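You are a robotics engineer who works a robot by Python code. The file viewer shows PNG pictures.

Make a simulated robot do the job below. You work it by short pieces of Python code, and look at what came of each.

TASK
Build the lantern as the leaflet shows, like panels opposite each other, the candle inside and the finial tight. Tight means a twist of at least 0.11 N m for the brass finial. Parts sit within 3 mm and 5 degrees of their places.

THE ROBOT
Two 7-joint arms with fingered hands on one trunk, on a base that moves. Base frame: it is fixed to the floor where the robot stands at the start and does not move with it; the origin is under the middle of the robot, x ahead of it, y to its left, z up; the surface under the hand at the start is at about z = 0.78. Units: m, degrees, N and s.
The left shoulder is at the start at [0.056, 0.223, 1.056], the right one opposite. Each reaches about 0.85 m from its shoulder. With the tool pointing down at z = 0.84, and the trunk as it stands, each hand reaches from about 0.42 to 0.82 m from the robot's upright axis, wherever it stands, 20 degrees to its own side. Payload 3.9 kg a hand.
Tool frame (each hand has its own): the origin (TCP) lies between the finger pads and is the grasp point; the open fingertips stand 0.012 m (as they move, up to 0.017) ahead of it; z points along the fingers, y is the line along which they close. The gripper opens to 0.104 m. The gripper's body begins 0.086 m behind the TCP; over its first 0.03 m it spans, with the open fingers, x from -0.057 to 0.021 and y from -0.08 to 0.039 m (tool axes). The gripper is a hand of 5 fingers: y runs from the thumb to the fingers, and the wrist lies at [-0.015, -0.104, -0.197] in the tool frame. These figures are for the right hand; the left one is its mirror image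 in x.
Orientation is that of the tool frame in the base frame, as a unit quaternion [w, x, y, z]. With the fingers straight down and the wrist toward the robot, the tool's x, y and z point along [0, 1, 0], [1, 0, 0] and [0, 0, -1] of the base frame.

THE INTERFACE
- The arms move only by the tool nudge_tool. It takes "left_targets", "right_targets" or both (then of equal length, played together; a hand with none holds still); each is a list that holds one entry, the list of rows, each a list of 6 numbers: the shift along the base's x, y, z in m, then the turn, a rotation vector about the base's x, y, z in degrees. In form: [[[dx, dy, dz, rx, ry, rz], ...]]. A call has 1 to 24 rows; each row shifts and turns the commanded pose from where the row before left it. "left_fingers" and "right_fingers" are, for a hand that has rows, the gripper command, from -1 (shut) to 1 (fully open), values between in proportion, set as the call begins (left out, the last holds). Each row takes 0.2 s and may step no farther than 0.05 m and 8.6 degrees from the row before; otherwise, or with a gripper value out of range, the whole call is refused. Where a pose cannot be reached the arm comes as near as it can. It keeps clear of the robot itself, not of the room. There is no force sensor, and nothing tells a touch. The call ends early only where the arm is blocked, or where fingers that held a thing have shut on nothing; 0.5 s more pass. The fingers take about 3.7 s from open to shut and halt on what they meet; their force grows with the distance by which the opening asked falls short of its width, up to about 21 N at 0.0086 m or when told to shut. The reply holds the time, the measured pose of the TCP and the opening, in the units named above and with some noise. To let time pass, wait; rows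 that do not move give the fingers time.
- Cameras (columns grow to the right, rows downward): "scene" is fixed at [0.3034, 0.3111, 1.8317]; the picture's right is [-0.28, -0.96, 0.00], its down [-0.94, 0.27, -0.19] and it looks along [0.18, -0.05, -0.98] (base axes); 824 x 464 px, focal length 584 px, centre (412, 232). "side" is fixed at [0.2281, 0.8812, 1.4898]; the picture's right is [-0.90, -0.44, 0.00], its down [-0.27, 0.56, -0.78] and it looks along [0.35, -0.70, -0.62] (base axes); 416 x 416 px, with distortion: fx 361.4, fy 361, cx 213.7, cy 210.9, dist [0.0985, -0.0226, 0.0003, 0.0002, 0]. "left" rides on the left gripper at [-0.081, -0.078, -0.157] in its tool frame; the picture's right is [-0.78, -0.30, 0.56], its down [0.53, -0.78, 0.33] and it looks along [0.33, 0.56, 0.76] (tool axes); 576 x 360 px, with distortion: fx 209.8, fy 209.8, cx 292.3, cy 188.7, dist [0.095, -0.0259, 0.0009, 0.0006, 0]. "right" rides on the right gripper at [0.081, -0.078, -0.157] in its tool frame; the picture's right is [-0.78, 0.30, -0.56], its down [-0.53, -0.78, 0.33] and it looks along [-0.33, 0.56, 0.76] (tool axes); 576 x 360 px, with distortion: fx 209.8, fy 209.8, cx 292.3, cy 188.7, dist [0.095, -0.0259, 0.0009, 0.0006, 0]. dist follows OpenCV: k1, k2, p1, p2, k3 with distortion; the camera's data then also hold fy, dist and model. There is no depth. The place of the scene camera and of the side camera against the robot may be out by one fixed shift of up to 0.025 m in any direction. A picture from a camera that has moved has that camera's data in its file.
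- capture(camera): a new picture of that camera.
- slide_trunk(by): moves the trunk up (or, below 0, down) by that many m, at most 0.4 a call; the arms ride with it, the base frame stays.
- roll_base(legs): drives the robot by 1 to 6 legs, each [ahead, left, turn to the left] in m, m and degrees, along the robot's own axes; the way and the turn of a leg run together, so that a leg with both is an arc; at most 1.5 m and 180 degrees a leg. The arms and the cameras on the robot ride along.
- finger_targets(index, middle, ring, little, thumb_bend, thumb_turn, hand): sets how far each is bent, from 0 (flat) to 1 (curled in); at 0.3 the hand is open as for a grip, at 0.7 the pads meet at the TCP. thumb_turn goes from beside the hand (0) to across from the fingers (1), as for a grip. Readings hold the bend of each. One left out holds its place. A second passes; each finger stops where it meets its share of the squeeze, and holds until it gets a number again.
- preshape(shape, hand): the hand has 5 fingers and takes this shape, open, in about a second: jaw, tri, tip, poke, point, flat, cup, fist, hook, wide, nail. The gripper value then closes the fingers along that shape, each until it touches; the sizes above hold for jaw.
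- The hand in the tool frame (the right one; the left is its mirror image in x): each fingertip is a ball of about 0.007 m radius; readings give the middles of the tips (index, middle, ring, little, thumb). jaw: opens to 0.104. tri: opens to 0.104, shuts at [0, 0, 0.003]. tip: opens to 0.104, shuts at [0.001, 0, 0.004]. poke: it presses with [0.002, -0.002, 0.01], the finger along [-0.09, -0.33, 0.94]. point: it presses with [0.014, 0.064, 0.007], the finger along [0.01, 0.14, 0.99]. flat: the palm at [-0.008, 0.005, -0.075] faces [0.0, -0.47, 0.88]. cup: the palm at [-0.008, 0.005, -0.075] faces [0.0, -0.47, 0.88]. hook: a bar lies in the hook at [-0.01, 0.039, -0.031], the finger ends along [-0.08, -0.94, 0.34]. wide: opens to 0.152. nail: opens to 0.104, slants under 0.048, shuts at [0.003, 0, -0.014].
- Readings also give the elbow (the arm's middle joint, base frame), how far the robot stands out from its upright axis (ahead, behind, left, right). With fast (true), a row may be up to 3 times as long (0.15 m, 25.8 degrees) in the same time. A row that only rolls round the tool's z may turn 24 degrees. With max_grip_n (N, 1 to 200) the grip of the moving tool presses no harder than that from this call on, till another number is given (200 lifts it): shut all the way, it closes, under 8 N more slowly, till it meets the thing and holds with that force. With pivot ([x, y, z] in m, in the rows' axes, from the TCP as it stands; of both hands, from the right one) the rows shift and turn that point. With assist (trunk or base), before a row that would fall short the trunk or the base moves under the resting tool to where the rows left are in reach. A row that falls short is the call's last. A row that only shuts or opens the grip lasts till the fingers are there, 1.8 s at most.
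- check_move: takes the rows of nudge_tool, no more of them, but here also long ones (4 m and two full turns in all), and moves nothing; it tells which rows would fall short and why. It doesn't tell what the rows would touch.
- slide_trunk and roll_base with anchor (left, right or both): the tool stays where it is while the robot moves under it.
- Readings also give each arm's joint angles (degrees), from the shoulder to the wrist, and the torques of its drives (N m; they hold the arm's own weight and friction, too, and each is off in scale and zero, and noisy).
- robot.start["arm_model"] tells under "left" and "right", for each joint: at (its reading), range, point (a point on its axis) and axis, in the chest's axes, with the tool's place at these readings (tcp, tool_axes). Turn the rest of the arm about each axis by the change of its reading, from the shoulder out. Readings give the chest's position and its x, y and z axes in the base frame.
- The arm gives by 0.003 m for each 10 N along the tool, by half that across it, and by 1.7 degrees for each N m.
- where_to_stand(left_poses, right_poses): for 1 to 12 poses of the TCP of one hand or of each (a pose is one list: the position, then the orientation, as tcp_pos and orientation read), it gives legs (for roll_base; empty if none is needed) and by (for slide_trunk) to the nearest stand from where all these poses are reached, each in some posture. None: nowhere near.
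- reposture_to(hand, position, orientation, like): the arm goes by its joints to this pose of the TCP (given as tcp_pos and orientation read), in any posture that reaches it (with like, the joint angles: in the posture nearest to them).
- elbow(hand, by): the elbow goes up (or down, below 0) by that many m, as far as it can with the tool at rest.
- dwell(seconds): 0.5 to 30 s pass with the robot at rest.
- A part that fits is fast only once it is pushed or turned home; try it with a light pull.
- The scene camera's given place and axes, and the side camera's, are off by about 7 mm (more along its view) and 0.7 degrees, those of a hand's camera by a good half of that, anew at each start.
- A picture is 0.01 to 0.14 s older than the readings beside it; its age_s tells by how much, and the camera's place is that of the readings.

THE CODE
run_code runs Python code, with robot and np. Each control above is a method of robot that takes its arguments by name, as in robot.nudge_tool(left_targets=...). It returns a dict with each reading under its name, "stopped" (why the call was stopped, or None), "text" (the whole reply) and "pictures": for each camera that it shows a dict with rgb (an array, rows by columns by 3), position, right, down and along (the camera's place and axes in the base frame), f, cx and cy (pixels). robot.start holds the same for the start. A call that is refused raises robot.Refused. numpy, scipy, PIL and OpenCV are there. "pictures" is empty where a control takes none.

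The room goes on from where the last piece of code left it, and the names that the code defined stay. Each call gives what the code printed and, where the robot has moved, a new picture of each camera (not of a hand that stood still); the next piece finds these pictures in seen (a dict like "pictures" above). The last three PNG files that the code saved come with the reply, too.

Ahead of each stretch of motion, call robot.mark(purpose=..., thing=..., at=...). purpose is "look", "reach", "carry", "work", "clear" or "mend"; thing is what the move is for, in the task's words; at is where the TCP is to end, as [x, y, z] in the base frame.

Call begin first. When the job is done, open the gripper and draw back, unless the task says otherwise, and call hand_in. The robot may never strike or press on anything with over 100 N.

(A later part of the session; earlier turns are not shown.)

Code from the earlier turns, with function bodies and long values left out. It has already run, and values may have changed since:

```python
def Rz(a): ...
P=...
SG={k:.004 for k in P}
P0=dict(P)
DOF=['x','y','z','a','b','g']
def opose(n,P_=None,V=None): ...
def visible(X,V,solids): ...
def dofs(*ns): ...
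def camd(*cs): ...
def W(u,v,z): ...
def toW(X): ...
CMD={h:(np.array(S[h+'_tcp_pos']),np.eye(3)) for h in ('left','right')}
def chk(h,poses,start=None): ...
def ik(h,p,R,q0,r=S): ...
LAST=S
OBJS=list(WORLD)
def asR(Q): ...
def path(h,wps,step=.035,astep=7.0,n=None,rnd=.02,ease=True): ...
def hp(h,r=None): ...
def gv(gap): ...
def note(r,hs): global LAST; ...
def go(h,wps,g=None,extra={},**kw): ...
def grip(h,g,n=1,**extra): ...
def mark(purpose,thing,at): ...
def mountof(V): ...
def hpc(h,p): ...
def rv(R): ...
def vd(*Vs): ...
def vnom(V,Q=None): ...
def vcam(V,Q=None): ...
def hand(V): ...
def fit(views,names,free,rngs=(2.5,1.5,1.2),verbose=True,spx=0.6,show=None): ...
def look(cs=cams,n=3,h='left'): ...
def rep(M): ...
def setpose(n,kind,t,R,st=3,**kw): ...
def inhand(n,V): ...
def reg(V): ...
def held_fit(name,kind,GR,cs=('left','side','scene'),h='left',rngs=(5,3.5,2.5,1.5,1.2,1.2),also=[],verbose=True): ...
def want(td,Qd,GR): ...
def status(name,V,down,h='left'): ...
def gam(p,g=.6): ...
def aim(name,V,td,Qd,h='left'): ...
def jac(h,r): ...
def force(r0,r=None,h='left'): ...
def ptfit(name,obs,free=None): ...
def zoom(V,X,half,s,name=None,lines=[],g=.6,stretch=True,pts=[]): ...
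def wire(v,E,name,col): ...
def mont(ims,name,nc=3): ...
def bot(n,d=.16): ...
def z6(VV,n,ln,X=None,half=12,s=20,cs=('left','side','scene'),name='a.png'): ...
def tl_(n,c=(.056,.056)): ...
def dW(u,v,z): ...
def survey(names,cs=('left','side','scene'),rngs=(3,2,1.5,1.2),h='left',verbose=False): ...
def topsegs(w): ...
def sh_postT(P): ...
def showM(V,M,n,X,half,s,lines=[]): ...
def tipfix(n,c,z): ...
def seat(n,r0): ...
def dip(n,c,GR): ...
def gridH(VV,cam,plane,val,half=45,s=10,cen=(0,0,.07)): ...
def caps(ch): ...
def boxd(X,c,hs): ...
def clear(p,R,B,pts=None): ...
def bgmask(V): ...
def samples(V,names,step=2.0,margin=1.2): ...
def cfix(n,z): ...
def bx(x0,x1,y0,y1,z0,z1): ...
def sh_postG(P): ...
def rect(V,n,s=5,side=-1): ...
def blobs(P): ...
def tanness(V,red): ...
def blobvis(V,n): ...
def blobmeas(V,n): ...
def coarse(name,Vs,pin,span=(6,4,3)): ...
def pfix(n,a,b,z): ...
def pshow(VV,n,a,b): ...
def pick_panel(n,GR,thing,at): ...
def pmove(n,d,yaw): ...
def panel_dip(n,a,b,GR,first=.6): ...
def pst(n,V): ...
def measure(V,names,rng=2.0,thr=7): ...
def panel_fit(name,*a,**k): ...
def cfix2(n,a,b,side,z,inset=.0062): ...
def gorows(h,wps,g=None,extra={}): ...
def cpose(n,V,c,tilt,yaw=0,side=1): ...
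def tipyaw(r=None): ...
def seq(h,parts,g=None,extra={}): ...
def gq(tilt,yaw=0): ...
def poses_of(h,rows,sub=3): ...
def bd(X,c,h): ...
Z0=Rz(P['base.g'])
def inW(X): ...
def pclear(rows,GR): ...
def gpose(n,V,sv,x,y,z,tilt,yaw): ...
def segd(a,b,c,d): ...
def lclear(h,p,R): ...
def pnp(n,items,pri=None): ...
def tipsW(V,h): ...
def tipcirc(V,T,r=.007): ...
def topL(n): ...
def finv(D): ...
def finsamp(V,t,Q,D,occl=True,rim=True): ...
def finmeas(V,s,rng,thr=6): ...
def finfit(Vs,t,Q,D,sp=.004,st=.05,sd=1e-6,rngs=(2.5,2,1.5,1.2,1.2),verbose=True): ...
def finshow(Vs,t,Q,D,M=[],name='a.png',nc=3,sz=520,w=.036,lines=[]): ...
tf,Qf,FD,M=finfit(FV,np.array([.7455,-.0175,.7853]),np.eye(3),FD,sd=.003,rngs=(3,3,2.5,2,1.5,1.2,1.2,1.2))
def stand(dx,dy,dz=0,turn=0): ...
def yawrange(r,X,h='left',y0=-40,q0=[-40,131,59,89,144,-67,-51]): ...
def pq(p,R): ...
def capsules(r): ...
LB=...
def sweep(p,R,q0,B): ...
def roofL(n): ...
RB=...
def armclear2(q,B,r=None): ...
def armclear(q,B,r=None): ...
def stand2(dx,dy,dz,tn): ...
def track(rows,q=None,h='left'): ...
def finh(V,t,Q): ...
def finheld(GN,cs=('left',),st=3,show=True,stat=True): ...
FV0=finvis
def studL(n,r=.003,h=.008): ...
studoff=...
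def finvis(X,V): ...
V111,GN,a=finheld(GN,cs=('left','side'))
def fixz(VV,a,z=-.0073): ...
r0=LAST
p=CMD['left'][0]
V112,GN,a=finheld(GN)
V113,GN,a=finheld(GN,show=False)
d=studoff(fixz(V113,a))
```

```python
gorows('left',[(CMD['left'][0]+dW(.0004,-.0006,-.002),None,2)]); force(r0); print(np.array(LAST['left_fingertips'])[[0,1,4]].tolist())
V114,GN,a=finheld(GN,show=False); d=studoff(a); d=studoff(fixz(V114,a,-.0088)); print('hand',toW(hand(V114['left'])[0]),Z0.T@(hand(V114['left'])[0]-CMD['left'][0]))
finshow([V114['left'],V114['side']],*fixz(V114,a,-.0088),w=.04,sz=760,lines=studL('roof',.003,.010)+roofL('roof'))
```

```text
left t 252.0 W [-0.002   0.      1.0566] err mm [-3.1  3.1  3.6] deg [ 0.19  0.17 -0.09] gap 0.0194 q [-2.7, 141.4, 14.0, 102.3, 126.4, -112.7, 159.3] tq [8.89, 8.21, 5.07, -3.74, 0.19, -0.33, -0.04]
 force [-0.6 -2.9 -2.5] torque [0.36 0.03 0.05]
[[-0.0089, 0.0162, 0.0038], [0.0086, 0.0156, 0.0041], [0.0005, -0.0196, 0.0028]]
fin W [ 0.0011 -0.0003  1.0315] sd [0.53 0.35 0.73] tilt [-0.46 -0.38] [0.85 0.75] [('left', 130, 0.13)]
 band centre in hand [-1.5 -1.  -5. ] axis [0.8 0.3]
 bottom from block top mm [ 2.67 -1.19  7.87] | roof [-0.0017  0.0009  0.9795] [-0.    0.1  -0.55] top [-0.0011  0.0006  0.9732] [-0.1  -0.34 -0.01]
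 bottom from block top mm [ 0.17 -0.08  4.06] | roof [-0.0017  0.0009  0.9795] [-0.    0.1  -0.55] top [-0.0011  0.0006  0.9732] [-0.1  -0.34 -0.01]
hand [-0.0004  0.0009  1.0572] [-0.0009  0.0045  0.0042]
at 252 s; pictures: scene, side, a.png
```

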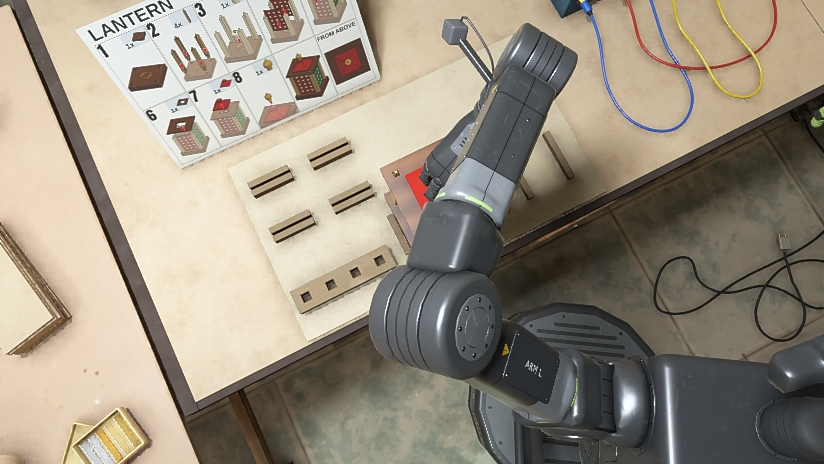

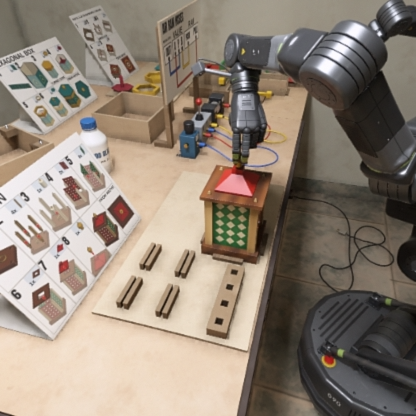

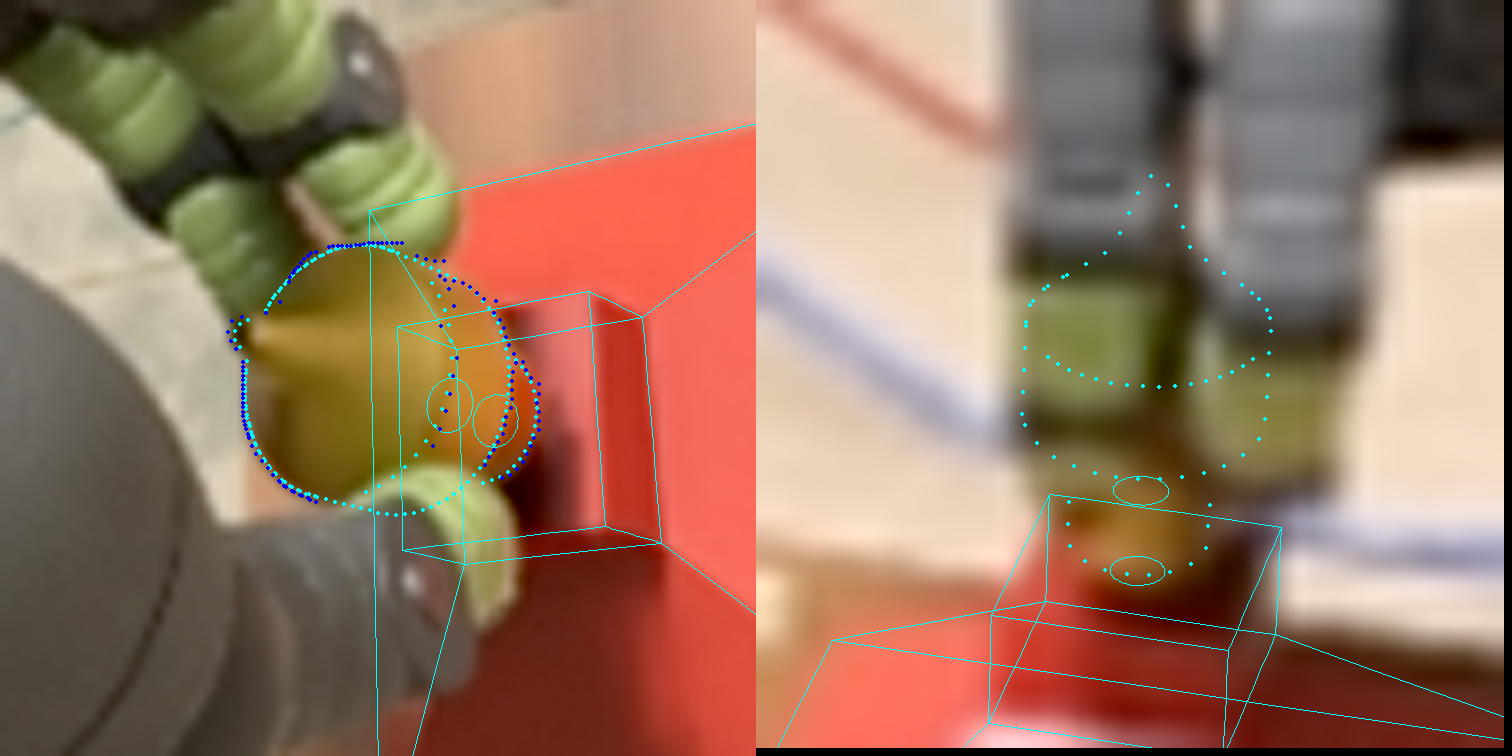

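```python
AXT=np.array([-.0007,.0005]); INH=np.array([.0003,.0009,0]); OFT={120:(-.0007,.0043),-80:(-.0018,.0042)}
def scmd(y,z):
    ks=sorted(OFT); o=[np.interp(y,ks,[OFT[k][i] for k in ks]) for i in (0,1)]; return W(AXT[0]-o[0],AXT[1]-o[1],z)-Rz(y)@INH,Rz(y)
YAW=[120.]
def screw(y1,dz,da=8.,g=None,extra={},ease=True):
    y0=YAW[0]; z0=CMD['left'][0][2]; n=int(np.ceil(abs(y1-y0)/da+(1 if ease else 0))); w=np.ones(n)
    if ease: w[0]=w[-1]=.5
    s=np.cumsum(w)/w.sum(); r=gorows('left',[scmd(y0+(y1-y0)*k,z0+dz*k)+(1,) for k in s],g=g,extra=extra); YAW[0]=y1; print(np.array(LAST['left_fingertips'])[[0,1,4]].tolist()); return r
def onaxis(VV,a):
    "slide the fit along the camera's ray till the finial stands on the stud's axis"
    tr,Qr=opose('roof'); b=tr+Qr@[0,0,P['fh2']]; c=a[0]+a[1]@[0,0,.0208]; d=c-vcam(VV['left'])['position']; s=-(c-b)[:2]@d[:2]/(d[:2]@d[:2]); c=c+d*s
    p,R=hand(VV['left']); print(' gap to block %.2f, off axis %.2f | in hand'%(1000*(c[2]-b[2]-.0208),1000*np.linalg.norm((c-b)[:2])),np.round(1000*R.T@(c-p),1),'| hand err',np.round(1000*Z0.T@(p-CMD['left'][0]),1),np.round(rv(R@CMD['left'][1].T),2)); return (c-a[1]@[0,0,.0208],)+tuple(a[1:])
def scheck():
    global GN
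    VV,GN,a=finheld(GN,show=False,st=1); studoff(a); b=onaxis(VV,a); finshow(list(VV.values()),*b[:3],w=.04,sz=520,lines=roofL('roof')); return VV
onaxis(V114,a); rs0=LAST
screw(0,-.0008); V115=scheck()
```

```text
gap to block 4.07, off axis 0.09 | in hand [ 0.4  1.  -8.8] | hand err [-0.9  4.5  4.2] [ 0.16  0.21 -0.13]
left t 255.8 W [-0.001  -0.0004  1.0558] err mm [-1.9  3.9  3.6] deg [-0.16 -0.49  0.  ] gap 0.0199 q [57.7, 103.6, -9.3, 127.4, 92.2, -92.5, 51.9] tq [2.2, 7.0, 5.01, -2.08, 0.06, 0.04, 0.01]
[[-0.0089, 0.0162, 0.0038], [0.0086, 0.0156, 0.0041], [0.0005, -0.0196, 0.0028]]
fin W [-0.0035 -0.0003  1.0302] sd [0.49 0.46 0.78] tilt [-0.03  0.61] [0.64 0.7 ] [('left', 133, 0.15)]
 band centre in hand [-1.1 -0.6 -4.9] axis [1.1 0.2]
 bottom from block top mm [-1.24 -1.43  6.54] | roof [-0.0023  0.0011  0.9795] [-0.01  0.09 -0.45] top [-0.0009  0.0007  0.973 ] [-0.01  0.23 -0.22]
 gap to block 4.26, off axis 0.55 | in hand [ 0.   0.6 -7.2] | hand err [-2.3  4.7  3.8] [ 0.09 -0.48 -0.03]
at 256 s; pictures: scene, left, side, a.png
```

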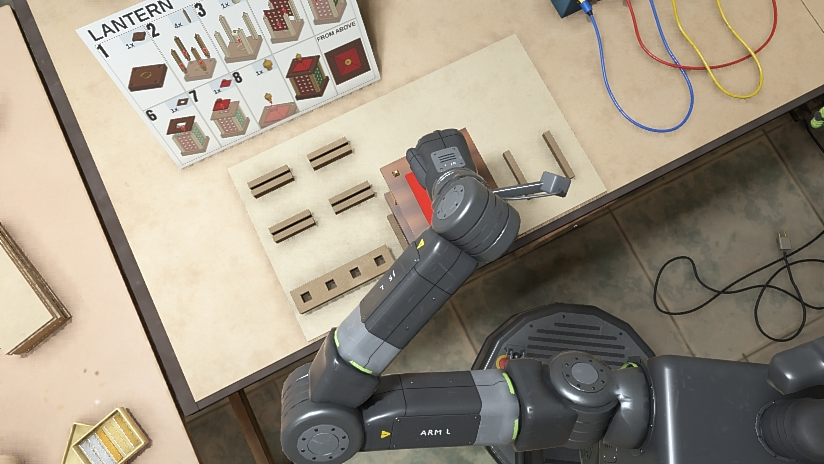

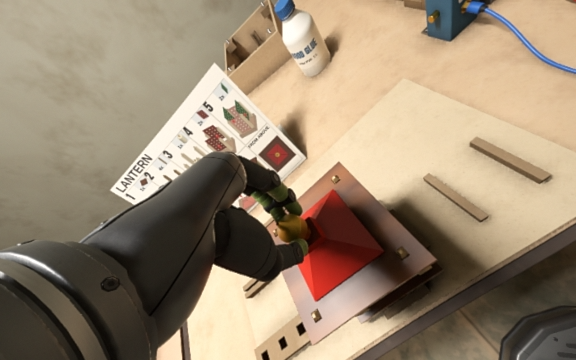

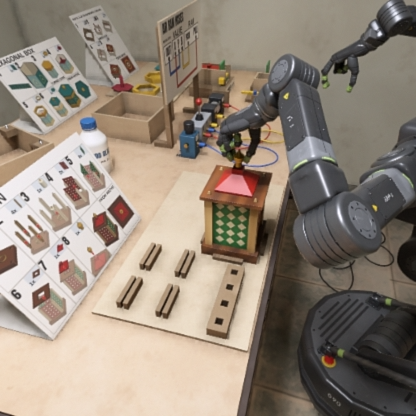

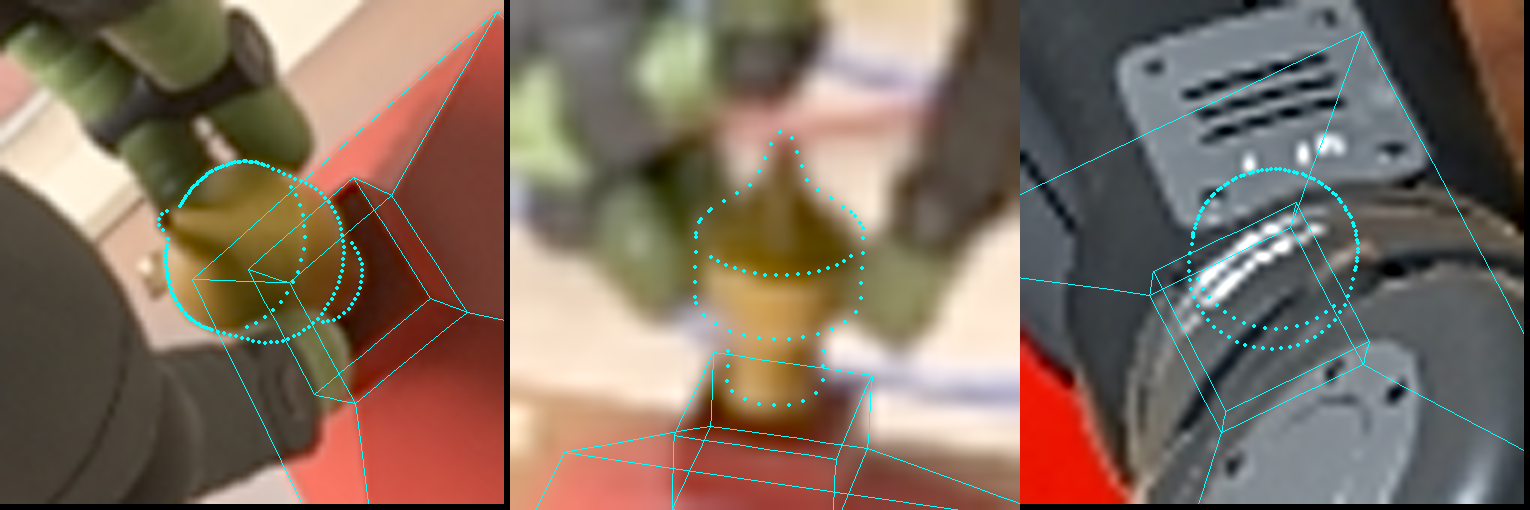

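```python
OFT[0]=(-.0023,.0047); print(armclear(LAST['left_joint angles'],LB+RB),LAST["left joints allow a turn about the tool's z of"] if "left joints allow a turn about the tool's z of" in LAST else '')
z=CMD['left'][0][2]; r=chk('left',[scmd(y,z) for y in np.arange(-10,-200,-10)])
if r['text'].startswith('every row'):
    screw(-176,-.0013); print(armclear(LAST['left_joint angles'],LB+RB)); V116=scheck()
```

```text
(array([182., 196., 189.]), array([-0.2118,  0.2808,  1.1193])) [110.0, -140.0]
every row is in reach
left fingertips at the last pose, as now bent (base frame): [[0.488, 0.213, 1.05], [0.485, 0.195, 1.05], [0.502, 0.176, 1.12], [0.501, 0.164, 1.125], [0.521, 0.198, 1.051]]
left t 262.0 W [-0.0017  0.0007  1.0545] err mm [-3.8  2.9  3.6] deg [-0.33  0.15 -0.11] gap 0.02 q [-7.3, 134.4, 10.0, 85.6, 152.7, -115.8, -147.2] tq [7.89, 8.51, 4.48, -3.01, 0.05, 0.2, -0.2]
[[-0.0089, 0.0162, 0.0038], [0.0086, 0.0156, 0.0041], [0.0005, -0.0196, 0.0028]]
(array([200., 228., 178.]), array([-0.152 ,  0.1382,  1.2723]))
fin W [0.0012 0.0024 1.0307] sd [0.47 0.48 0.74] tilt [ 0.45 -0.69] [0.69 0.71] [('left', 140, 0.17)]
 band centre in hand [-1.5 -1.  -3.5] axis [0.9 0.8]
 bottom from block top mm [2.46 1.79 7.2 ] | roof [-0.0013  0.0005  0.9794] [-0.05  0.12 -0.76] top [-0.0004  0.0001  0.9728] [-0.07  0.66 -0.58]
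 gap to block 3.44, off axis 0.20 | in hand [ 0.3  1.  -7.3] | hand err [-2.2  4.3  4.1] [-0.28  0.21 -0.06]
at 262 s; pictures: scene, left, side, a.png
```

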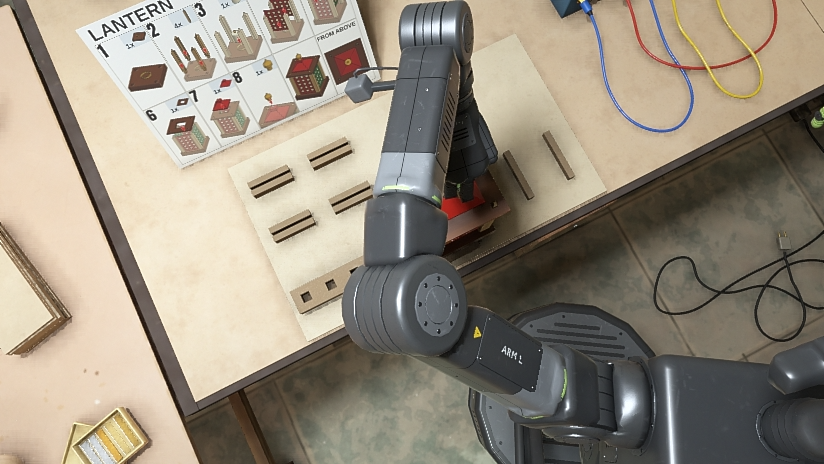

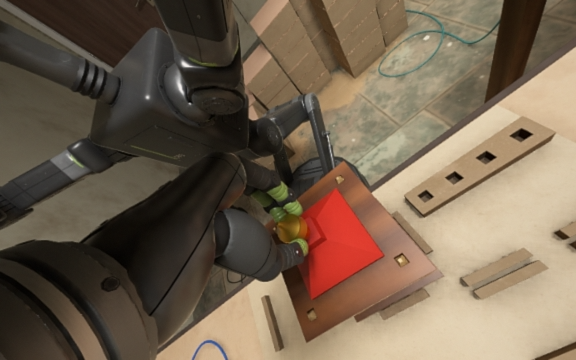

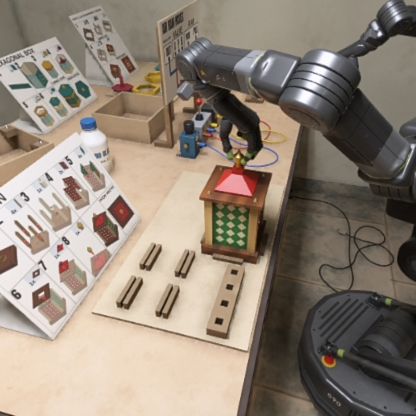

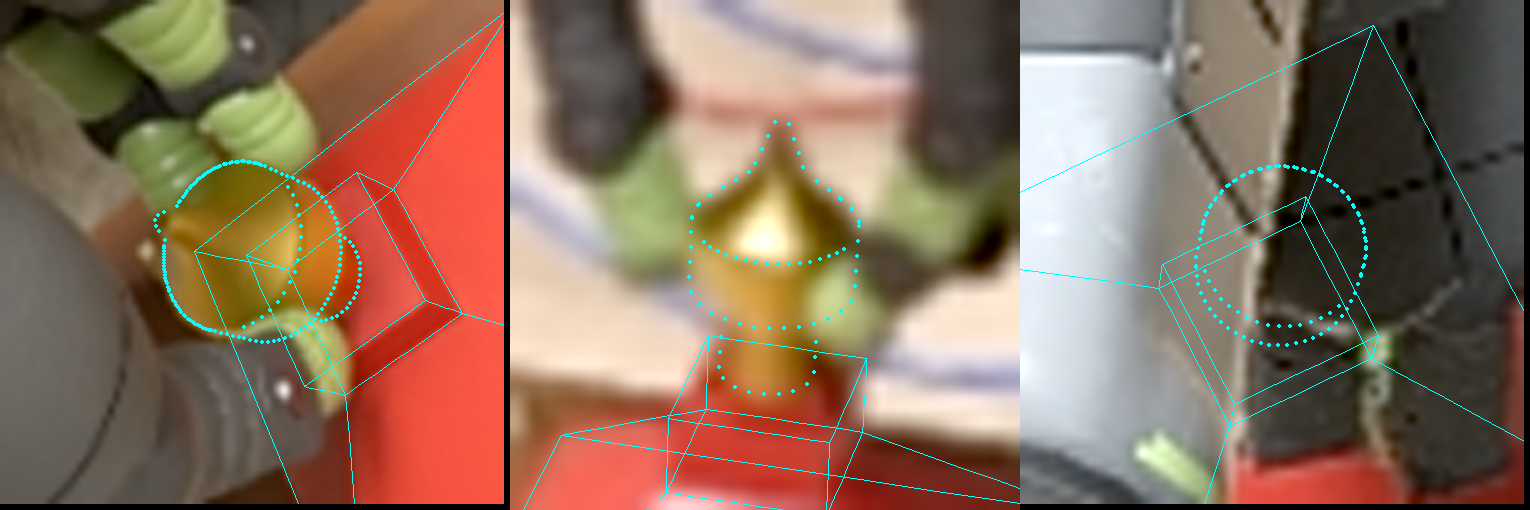

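```python
OFT[-176]=(-.0022,.0043)
def unwind(y1,dz=0,gap=.040,da=17.,nopen=3):
    y0=YAW[0]; p,R=CMD['left']; pm=scmd(-20,p[2]+dz)[0]; pe=scmd(y1,p[2]+dz)[0]; n=int(np.ceil((y1-y0-14)/da))
    rows=[[*((pm-p)/nopen),0,0,0]]*nopen+[[0,0,0,0,0,7.]]+[[0,0,0,0,0,(y1-y0-14)/n]]*n+[[*(pe-pm),0,0,7.]]; rows=[[float(x) for x in r] for r in rows]
    c=robot.check_move(left_targets=[rows]); print(len(rows),c['text'][:200])
    if not c['text'].startswith('every row'): return
    r=robot.nudge_tool(left_targets=[rows],left_fingers=gv(gap)); CMD['left']=(pe,Rz(y1)); YAW[0]=y1; return note(r,['left'])
def scheck2():
    VV=look(('left','side','scene'))
    fit(list(VV.values()),OBJS,vd(VV['left']),rngs=(2.5,1.5),verbose=False)
    for n in ('top','roof'):
        for d in DOF: P0[n+'.'+d]=P[n+'.'+d]
    fit(list(VV.values()),OBJS,dofs('top','roof')+vd(VV['left']),rngs=(3,2,1.2,1.2),verbose=False)
    tr,Qr=opose('roof'); a=finfit([VV['left']],tr+[0,0,P['fh2']+.003],np.eye(3),FD,sp=.002,st=.5,rngs=(3,2,1.5,1.2,1.2)); studoff(a); b=onaxis(VV,a); finshow(list(VV.values()),*b[:3],w=.04,sz=520,lines=roofL('roof')); VV['left']['fin']=b; return VV
if unwind(120,.001): V117=scheck2()
```

```text
22 every row is in reach
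left fingertips at the last pose, as now bent (base frame): [[0.501, 0.218, 1.049], [0.486, 0.209, 1.049], [0.482, 0.184, 1.119], [0.472, 0.177, 1.124], [0.511, 0.184, 1.05]]
left t 267.9 W [-0.0007 -0.0005  1.0542] err mm [-2.2  2.9  2.3] deg [0.55 0.15 0.16] gap 0.0397 q [-2.0, 145.6, 9.5, 102.7, 128.5, -108.6, 157.1] tq [9.8, 8.22, 4.19, -4.42, -0.12, -0.66, 0.04]
fin W [0.0013 0.0002 1.03  ] sd [0.49 0.2  0.64] tilt [-0.01  0.02] [0.41 0.4 ] [('left', 168, 0.14)]
 bottom from block top mm [ 2.27 -1.03  6.58] | roof [-0.0011  0.0012  0.9792] [-0.05  0.17 -0.67] top [-0.0006  0.0008  0.973 ] [-0.02 -0.03 -0.08]
 gap to block 3.19, off axis 0.02 | in hand [ 0.5  1.3 -5.4] | hand err [-0.5  4.9  0.9] [0.46 0.24 0.23]
at 268 s; pictures: scene, left, side, a.png
```

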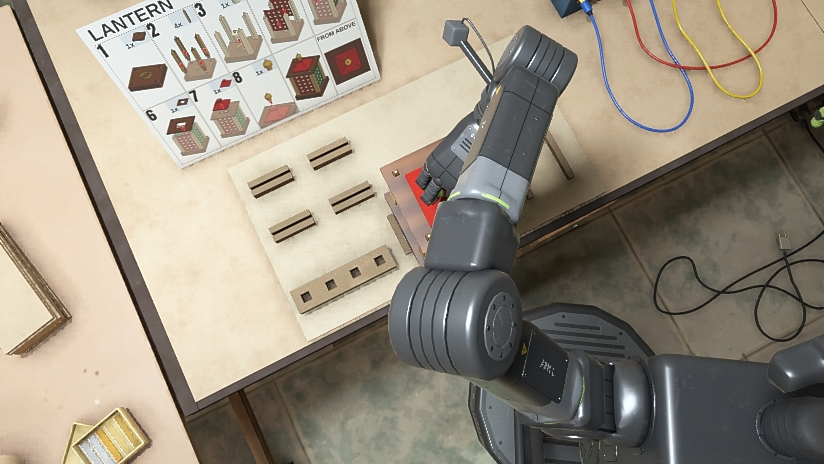

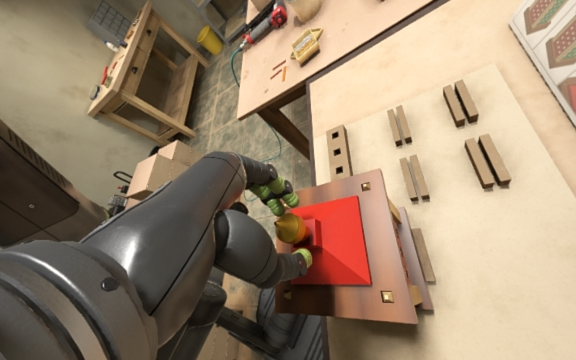

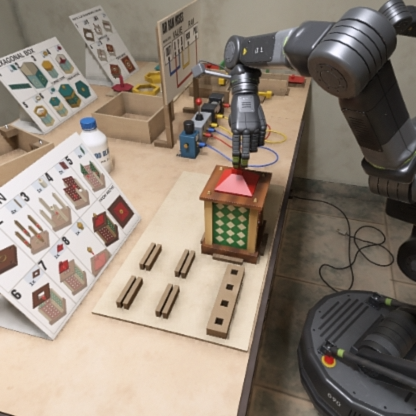

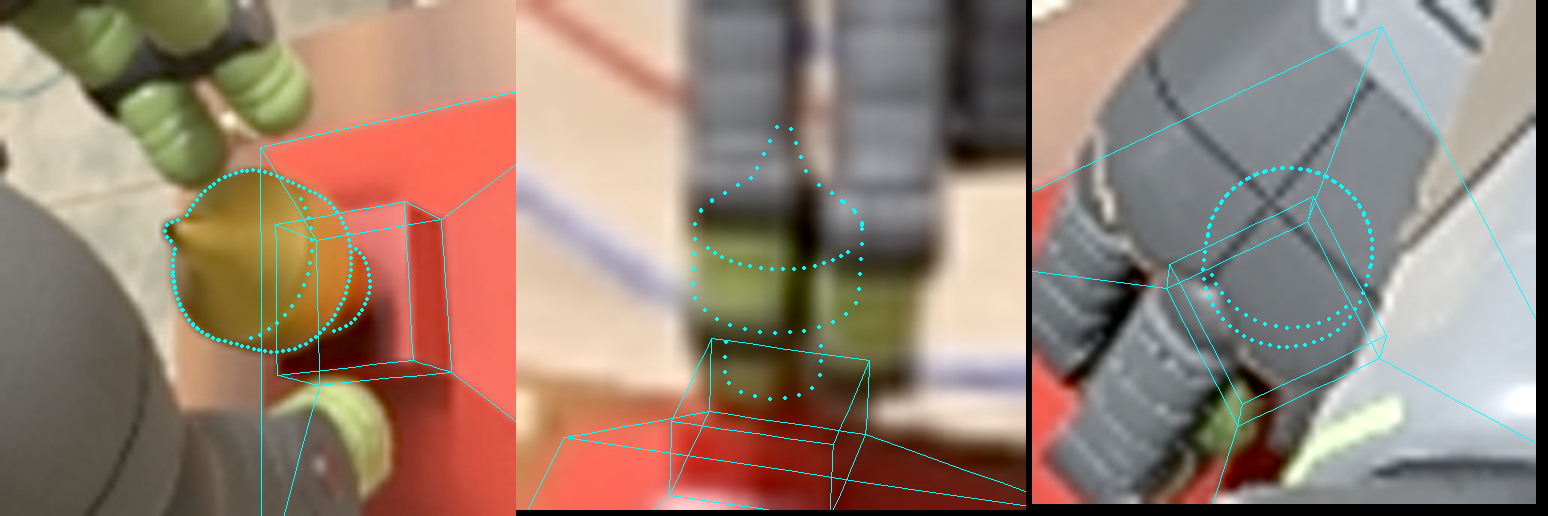

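```python
def regrip(dz,F=9):
    q=scmd(YAW[0],CMD['left'][0][2]+dz); gorows('left',[q+(1,),q+(3,)],g=-1,extra=dict(max_grip_n=F)); print(np.array(LAST['left_fingertips'])[[0,1,4]].tolist())
def twist(r=None):
    T=np.array((r or LAST)['left_fingertips']); m=(T[0]+T[1])/2-T[4]; return np.degrees(np.arctan2(m[0],m[1]))
def free(t0):
    ok=abs(twist()-t0)<2.5 and abs(P['top.g']-P['base.g'])<1.2 and LAST['left_finger_gap']>.016 and not LAST['stopped']; print(' finger twist %.1f'%(twist()-t0),'free' if ok else 'NOT FREE'); return ok
INH=np.array([.0003,.0007,0])
regrip(.0018); t0=twist(); VS=[]
for y in (22,-77,-176):
    screw(y,-.0003,da=8.4); VS.append(scheck2())
    if not free(t0): break
```

```text
left t 269.1 W [-0.0017  0.0004  1.0543] err mm [-3.2  3.7  0.6] deg [0.27 0.31 0.02] gap 0.0201 q [-1.8, 145.6, 9.5, 102.7, 128.5, -108.8, 156.8] tq [9.9, 7.37, 4.57, -4.01, -0.19, -0.57, 0.06]
[[-0.009, 0.0158, 0.0039], [0.0096, 0.0153, 0.0044], [-0.0003, -0.0188, 0.0028]]
left t 272.3 W [-0.0003 -0.002   1.0545] err mm [-1.9  2.5  1.1] deg [0.   0.   0.02] gap 0.0199 q [34.8, 112.2, 7.5, 128.6, 91.1, -95.2, 77.0] tq [4.76, 10.96, 7.12, -3.64, -0.51, 0.06, 0.05]
[[-0.009, 0.0158, 0.0039], [0.0096, 0.0153, 0.0044], [-0.0002, -0.019, 0.0032]]
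fin W [-0.0013 -0.0004  1.0282] sd [0.3  0.57 0.79] tilt [-0.07  0.08] [0.45 0.47] [('left', 118, 0.15)]
 bottom from block top mm [-0.64 -1.14  4.76] | roof [-0.0008  0.0007  0.9793] [-0.02  0.16 -1.99] top [-0.0007 -0.0003  0.9727] [-0.03 -0.42 -0.45]
 gap to block 2.99, off axis 0.06 | in hand [ 0.1  0.7 -6.4] | hand err [-1.8  4.9  0.3] [-0.06  0.04  0.05]
 finger twist -0.2 free
left t 275.5 W [-0.0008 -0.0006  1.0539] err mm [-1.7  2.6  0.8] deg [-0.34 -0.04  0.21] gap 0.0194 q [76.9, 93.9, -31.0, 103.5, 125.2, -94.8, -32.7] tq [6.4, 4.92, 8.56, -1.24, 0.43, 0.48, 0.07]
[[-0.009, 0.0158, 0.0039], [0.0096, 0.0153, 0.0044], [-0.0002, -0.019, 0.0032]]
fin W [-0.0007  0.0013  1.0276] sd [0.6  0.41 0.96] tilt [0.07 0.18] [0.47 0.45] [('left', 116, 0.21)]
 bottom from block top mm [0.09 0.89 3.93] | roof [-0.0009  0.0004  0.9795] [-0.04  0.17 -3.11] top [-0.0006  0.0005  0.9728] [ 0.03 -0.35 -0.68]
 gap to block 3.31, off axis 0.76 | in hand [-0.1  0.4 -6.3] | hand err [-1.1  4.3  1. ] [-0.41  0.07  0.2 ]
 finger twist -0.2 free
left t 279.9 W [0.0009 0.0005 1.055 ] err mm [-1.6  3.4  2.2] deg [-0.02  0.49  0.3 ] gap 0.0175 q [-7.4, 135.4, 8.7, 85.4, 153.4, -115.4, -148.0] tq [12.32, 10.39, 5.99, -3.87, 0.38, -0.64, 0.09]
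[[-0.009, 0.0158, 0.0039], [0.0096, 0.0153, 0.0044], [-0.0002, -0.019, 0.0032]]
fin W [0.0017 0.0023 1.0296] sd [0.42 0.48 0.76] tilt [ 0.1  -0.03] [0.44 0.46] [('left', 124, 0.19)]
 bottom from block top mm [1.79 2.02 5.95] | roof [-0.0002  0.0003  0.9795] [-0.09  0.19 -2.37] top [-0.0001  0.0008  0.9733] [-0.21 -0.18 -0.51]
 gap to block 2.32, off axis 0.37 | in hand [ 0.9  1.2 -7.9] | hand err [-1.1  4.9  1.8] [-0.05  0.42  0.16]
 finger twist -0.2 free
at 280 s; pictures: scene, left, side, a.png
```

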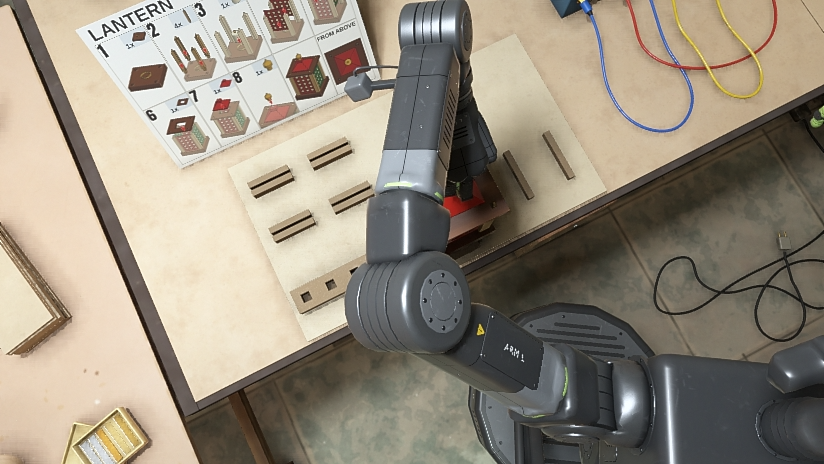

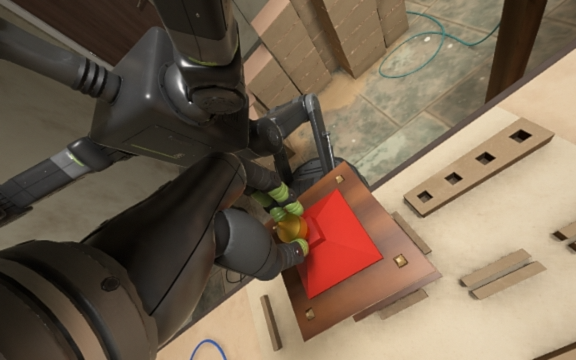

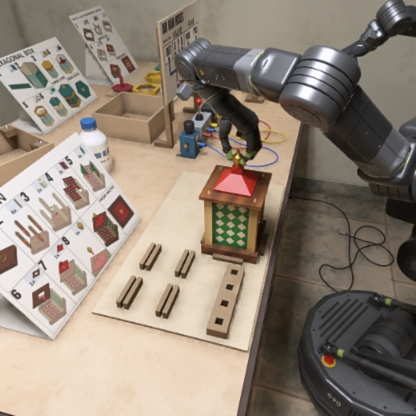

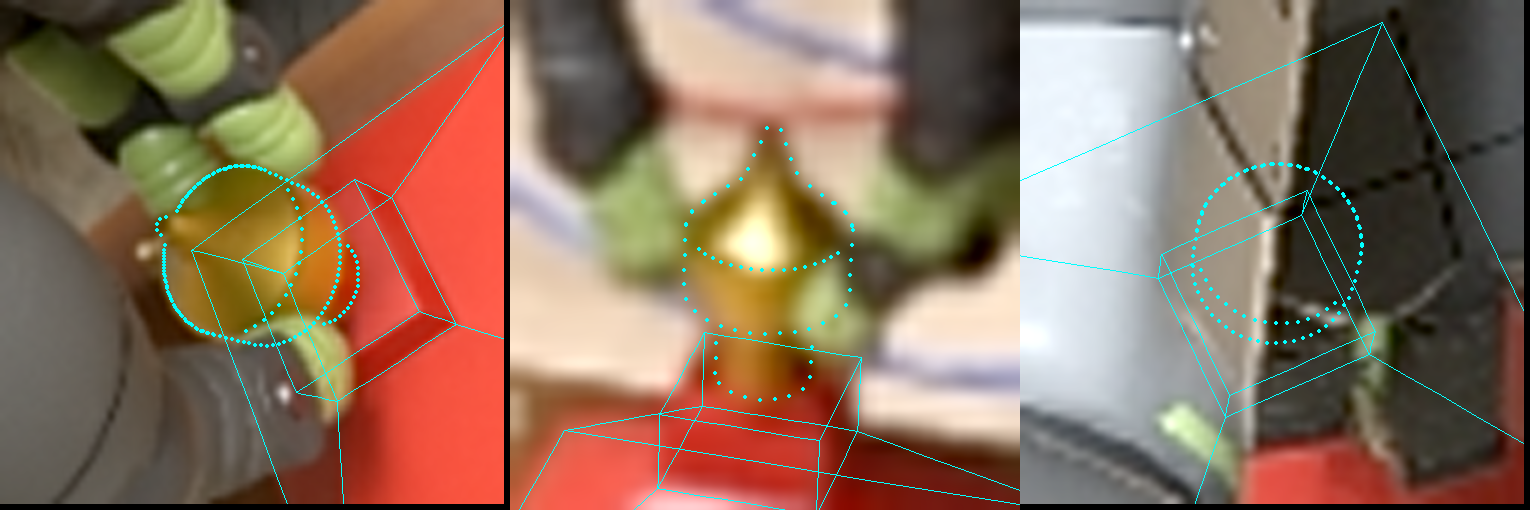

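```python
if unwind(120,.0003):
    V118=scheck2(); b=V118['left']['fin']; p,R=hand(V118['left']); zi=(b[0]+[0,0,.0208]-p)[2]
    regrip(float(np.clip(zi+.0078,-.002,.002))); t0=twist(); VS=[]
    for y in (-28,-176):
        screw(y,-.0007,da=8.4); VS.append(scheck2())
        if not free(t0): break
```

```text
22 every row is in reach
left fingertips at the last pose, as now bent (base frame): [[0.501, 0.218, 1.051], [0.486, 0.209, 1.051], [0.482, 0.182, 1.12], [0.472, 0.177, 1.125], [0.511, 0.184, 1.052]]
left t 286.4 W [-0.0016 -0.0011  1.0564] err mm [-2.9  2.3  3.3] deg [0.33 0.09 0.27] gap 0.0403 q [-2.1, 144.8, 10.6, 102.5, 128.4, -109.7, 157.8] tq [9.94, 7.25, 4.46, -3.96, -0.24, -0.53, 0.07]
fin W [ 0.0018 -0.0001  1.0293] sd [0.48 0.22 0.64] tilt [-0.03  0.05] [0.44 0.41] [('left', 157, 0.13)]
 bottom from block top mm [ 1.96 -0.98  5.7 ] | roof [-0.0003  0.0008  0.9795] [-0.08  0.22 -1.92] top [-0.0002  0.0008  0.9733] [-0.06 -0.35 -0.39]
 gap to block 2.59, off axis 0.05 | in hand [ 0.9 -1.4 -8.8] | hand err [-2.   3.3  2.6] [0.33 0.09 0.32]
left t 288.4 W [-0.0021 -0.0004  1.054 ] err mm [-3.5  2.9  1.8] deg [0.33 0.09 0.27] gap 0.0195 q [-2.0, 144.6, 10.5, 102.7, 128.3, -109.5, 157.8] tq [10.58, 8.26, 4.75, -4.6, -0.27, -0.65, 0.01]
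[[-0.0088, 0.0162, 0.004], [0.0086, 0.0155, 0.0034], [-0.0007, -0.0193, 0.0027]]
left t 292.7 W [-0.002   0.0002  1.0549] err mm [-3.6  4.   3.4] deg [-0.35 -0.08  0.26] gap 0.0175 q [72.7, 105.6, -27.2, 120.8, 105.6, -81.5, 17.7] tq [3.57, 6.12, 6.22, -1.88, 0.12, 0.44, -0.06]
[[-0.0097, 0.0177, 0.0039], [0.0086, 0.0155, 0.0034], [-0.0007, -0.0193, 0.0027]]
fin W [-0.0032 -0.0006  1.0279] sd [0.59 0.26 0.8 ] tilt [ 0.03 -0.  ] [0.46 0.46] [('left', 128, 0.12)]
 bottom from block top mm [-1.79 -0.2   4.48] | roof [-0.0015 -0.0004  0.9793] [-0.06  0.2  -2.29] top [-0.0016 -0.0002  0.9735] [-0.05  0.08 -0.73]
 gap to block 1.94, off axis 0.03 | in hand [ 0.5 -0.9 -8. ] | hand err [-2.   5.1  2.7] [-0.24 -0.12  0.27]
 finger twist -0.7 free
left t 297.9 W [-0.0016  0.      1.0546] err mm [-4.   2.5  3.8] deg [-0.26  0.4   0.3 ] gap 0.0172 q [-7.2, 135.3, 8.7, 85.7, 153.5, -115.1, -147.9] tq [11.64, 10.02, 4.96, -3.91, 0.26, -0.42, 0.02]
[[-0.0092, 0.0164, 0.0033], [0.0105, 0.0142, 0.0042], [-0.0007, -0.0193, 0.0027]]
fin W [0.002  0.0026 1.0286] sd [0.43 0.48 0.77] tilt [-0.01  0.  ] [0.44 0.46] [('left', 137, 0.19)]
 bottom from block top mm [2.03 1.5  5.24] | roof [-0.0002  0.001   0.9792] [-0.09  0.23 -2.22] top [-0.0001  0.0014  0.973 ] [-0.09  0.03 -0.71]
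 gap to block 1.73, off axis 0.15 | in hand [-0.1 -0.7 -7.7] | hand err [-2.   3.5  2.8] [-0.18  0.35  0.25]
 finger twist 1.3 free
at 298 s; pictures: scene, side, a.png
```

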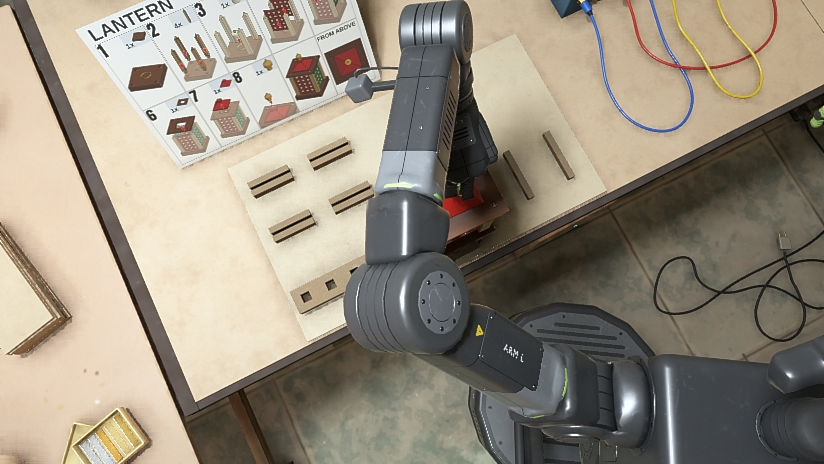

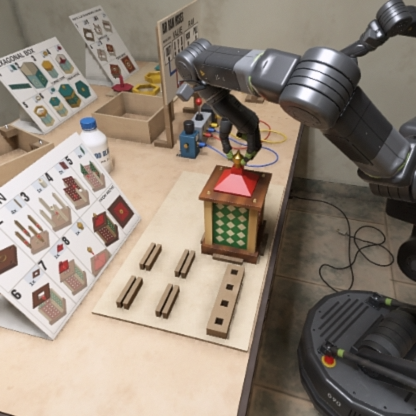

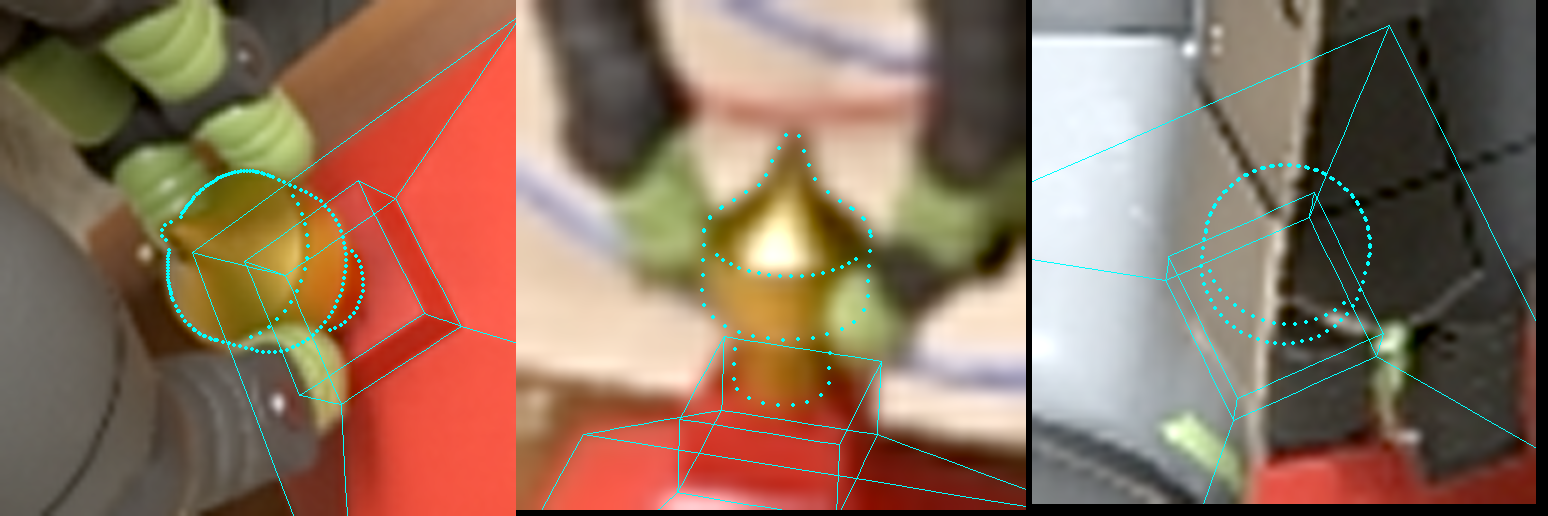

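```python
P['roof.a']=P['roof.b']=0.; INH=np.array([.0003,.0003,0])
if unwind(120,0):
    V119=scheck2(); b=V119['left']['fin']; p,R=hand(V119['left']); zi=(b[0]+[0,0,.0208]-p)[2]
    regrip(float(np.clip(zi+.0078,-.002,.002))); t0=twist(); VS=[]
    for y in (22,-77,-176):
        screw(y,-.0005,da=8.4); VS.append(scheck2())
        if not free(t0): break
```

```text
22 every row is in reach
left fingertips at the last pose, as now bent (base frame): [[0.501, 0.218, 1.05], [0.485, 0.207, 1.049], [0.481, 0.183, 1.12], [0.472, 0.177, 1.125], [0.511, 0.183, 1.051]]
left t 303.8 W [-0.0013 -0.0013  1.054 ] err mm [-2.1  2.3  3.2] deg [0.33 0.09 0.6 ] gap 0.0394 q [-1.8, 145.4, 9.7, 102.7, 128.9, -109.0, 157.6] tq [9.7, 8.15, 4.37, -4.39, -0.12, -0.65, 0.01]
fin W [0.0016 0.0002 1.0285] sd [0.48 0.21 0.65] tilt [-0.05 -0.01] [0.43 0.41] [('left', 163, 0.15)]
 bottom from block top mm [ 2.12 -0.85  5.07] | roof [-0.0006  0.0011  0.9793] [-0.01  0.03 -1.67] top [-0.0004  0.001   0.9733] [-0.02 -0.31 -0.24]
 gap to block 1.89, off axis 0.10 | in hand [ 0.7 -1.2 -8. ] | hand err [-1.8  4.1  3.4] [0.26 0.1  0.58]
left t 306.1 W [-0.0009 -0.0017  1.0539] err mm [-1.7  2.   3.4] deg [0.3  0.2  0.27] gap 0.0191 q [-1.8, 145.4, 9.8, 102.7, 128.8, -108.9, 157.4] tq [10.38, 7.73, 4.13, -4.3, -0.24, -0.75, 0.03]
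[[-0.008, 0.0178, 0.004], [0.0079, 0.0161, 0.0037], [-0.0006, -0.0189, 0.0037]]
left t 309.3 W [-0.0011 -0.0012  1.0526] err mm [-2.8  2.8  2.6] deg [-0.19  0.13  0.43] gap 0.0197 q [34.5, 112.1, 7.6, 128.7, 90.9, -95.4, 77.5] tq [4.08, 10.6, 6.98, -3.45, -0.51, 0.28, 0.1]
[[-0.009, 0.0163, 0.0035], [0.0085, 0.0156, 0.0024], [-0.0006, -0.0189, 0.0037]]
fin W [-0.0007 -0.0015  1.0272] sd [0.29 0.54 0.76] tilt [-0.05  0.06] [0.46 0.47] [('left', 133, 0.13)]
 bottom from block top mm [-0.81 -1.21  3.39] | roof [ 0.0001 -0.0003  0.9797] [-0.    0.04 -2.63] top [ 0.0001 -0.0009  0.9732] [ 0.09 -0.32 -0.81]
 gap to block 1.38, off axis 0.04 | in hand [ 1.  -1.4 -7. ] | hand err [-2.3  5.4  3. ] [0.07 0.1  0.41]
 finger twist -0.3 free
left t 312.3 W [-0.0004 -0.0007  1.0545] err mm [-1.7  2.5  5. ] deg [-0.37  0.19  0.21] gap 0.0188 q [76.3, 94.1, -31.0, 103.6, 125.3, -94.5, -32.9] tq [6.69, 5.79, 8.09, -0.62, 0.47, 0.49, 0.07]
[[-0.009, 0.0163, 0.0035], [0.0085, 0.0156, 0.0024], [-0.0006, -0.0189, 0.0037]]
fin W [-0.0033  0.0005  1.0272] sd [0.6  0.4  0.93] tilt [0.05 0.03] [0.47 0.48] [('left', 111, 0.15)]
 bottom from block top mm [-1.6   0.41  3.25] | roof [-0.0017  0.0001  0.9798] [-0.    0.04 -1.97] top [-0.0022 -0.0004  0.9732] [ 0.07 -0.3  -0.78]
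 gap to block 1.22, off axis 0.76 | in hand [ 1.2 -1.3 -7.3] | hand err [-1.7  4.2  3.7] [-0.27  0.13  0.2 ]
 finger twist -0.3 free
left t 316.7 W [-0.0004 -0.0022  1.0543] err mm [-2.5  0.9  5.3] deg [0.06 0.57 0.46] gap 0.0194 q [-7.7, 135.0, 9.5, 85.6, 153.2, -115.4, -147.0] tq [11.87, 10.04, 6.33, -4.05, 0.41, -0.79, 0.1]
[[-0.009, 0.0163, 0.0035], [0.0085, 0.0156, 0.0024], [-0.0006, -0.0189, 0.0037]]
fin W [0.0015 0.0026 1.0286] sd [0.38 0.42 0.74] tilt [ 0.05 -0.09] [0.42 0.44] [('left', 139, 0.2)]
 bottom from block top mm [2.42 2.12 4.89] | roof [-0.0009  0.0004  0.9796] [-0.05  0.07 -2.11] top [-0.0008  0.0005  0.9731] [-0.02  0.01 -0.57]
 gap to block 0.46, off axis 0.11 | in hand [ 1.5 -0.4 -8.4] | hand err [-1.3  3.5  4.3] [0.12 0.46 0.39]
 finger twist -0.3 free
at 317 s; pictures: scene, side, a.png
```

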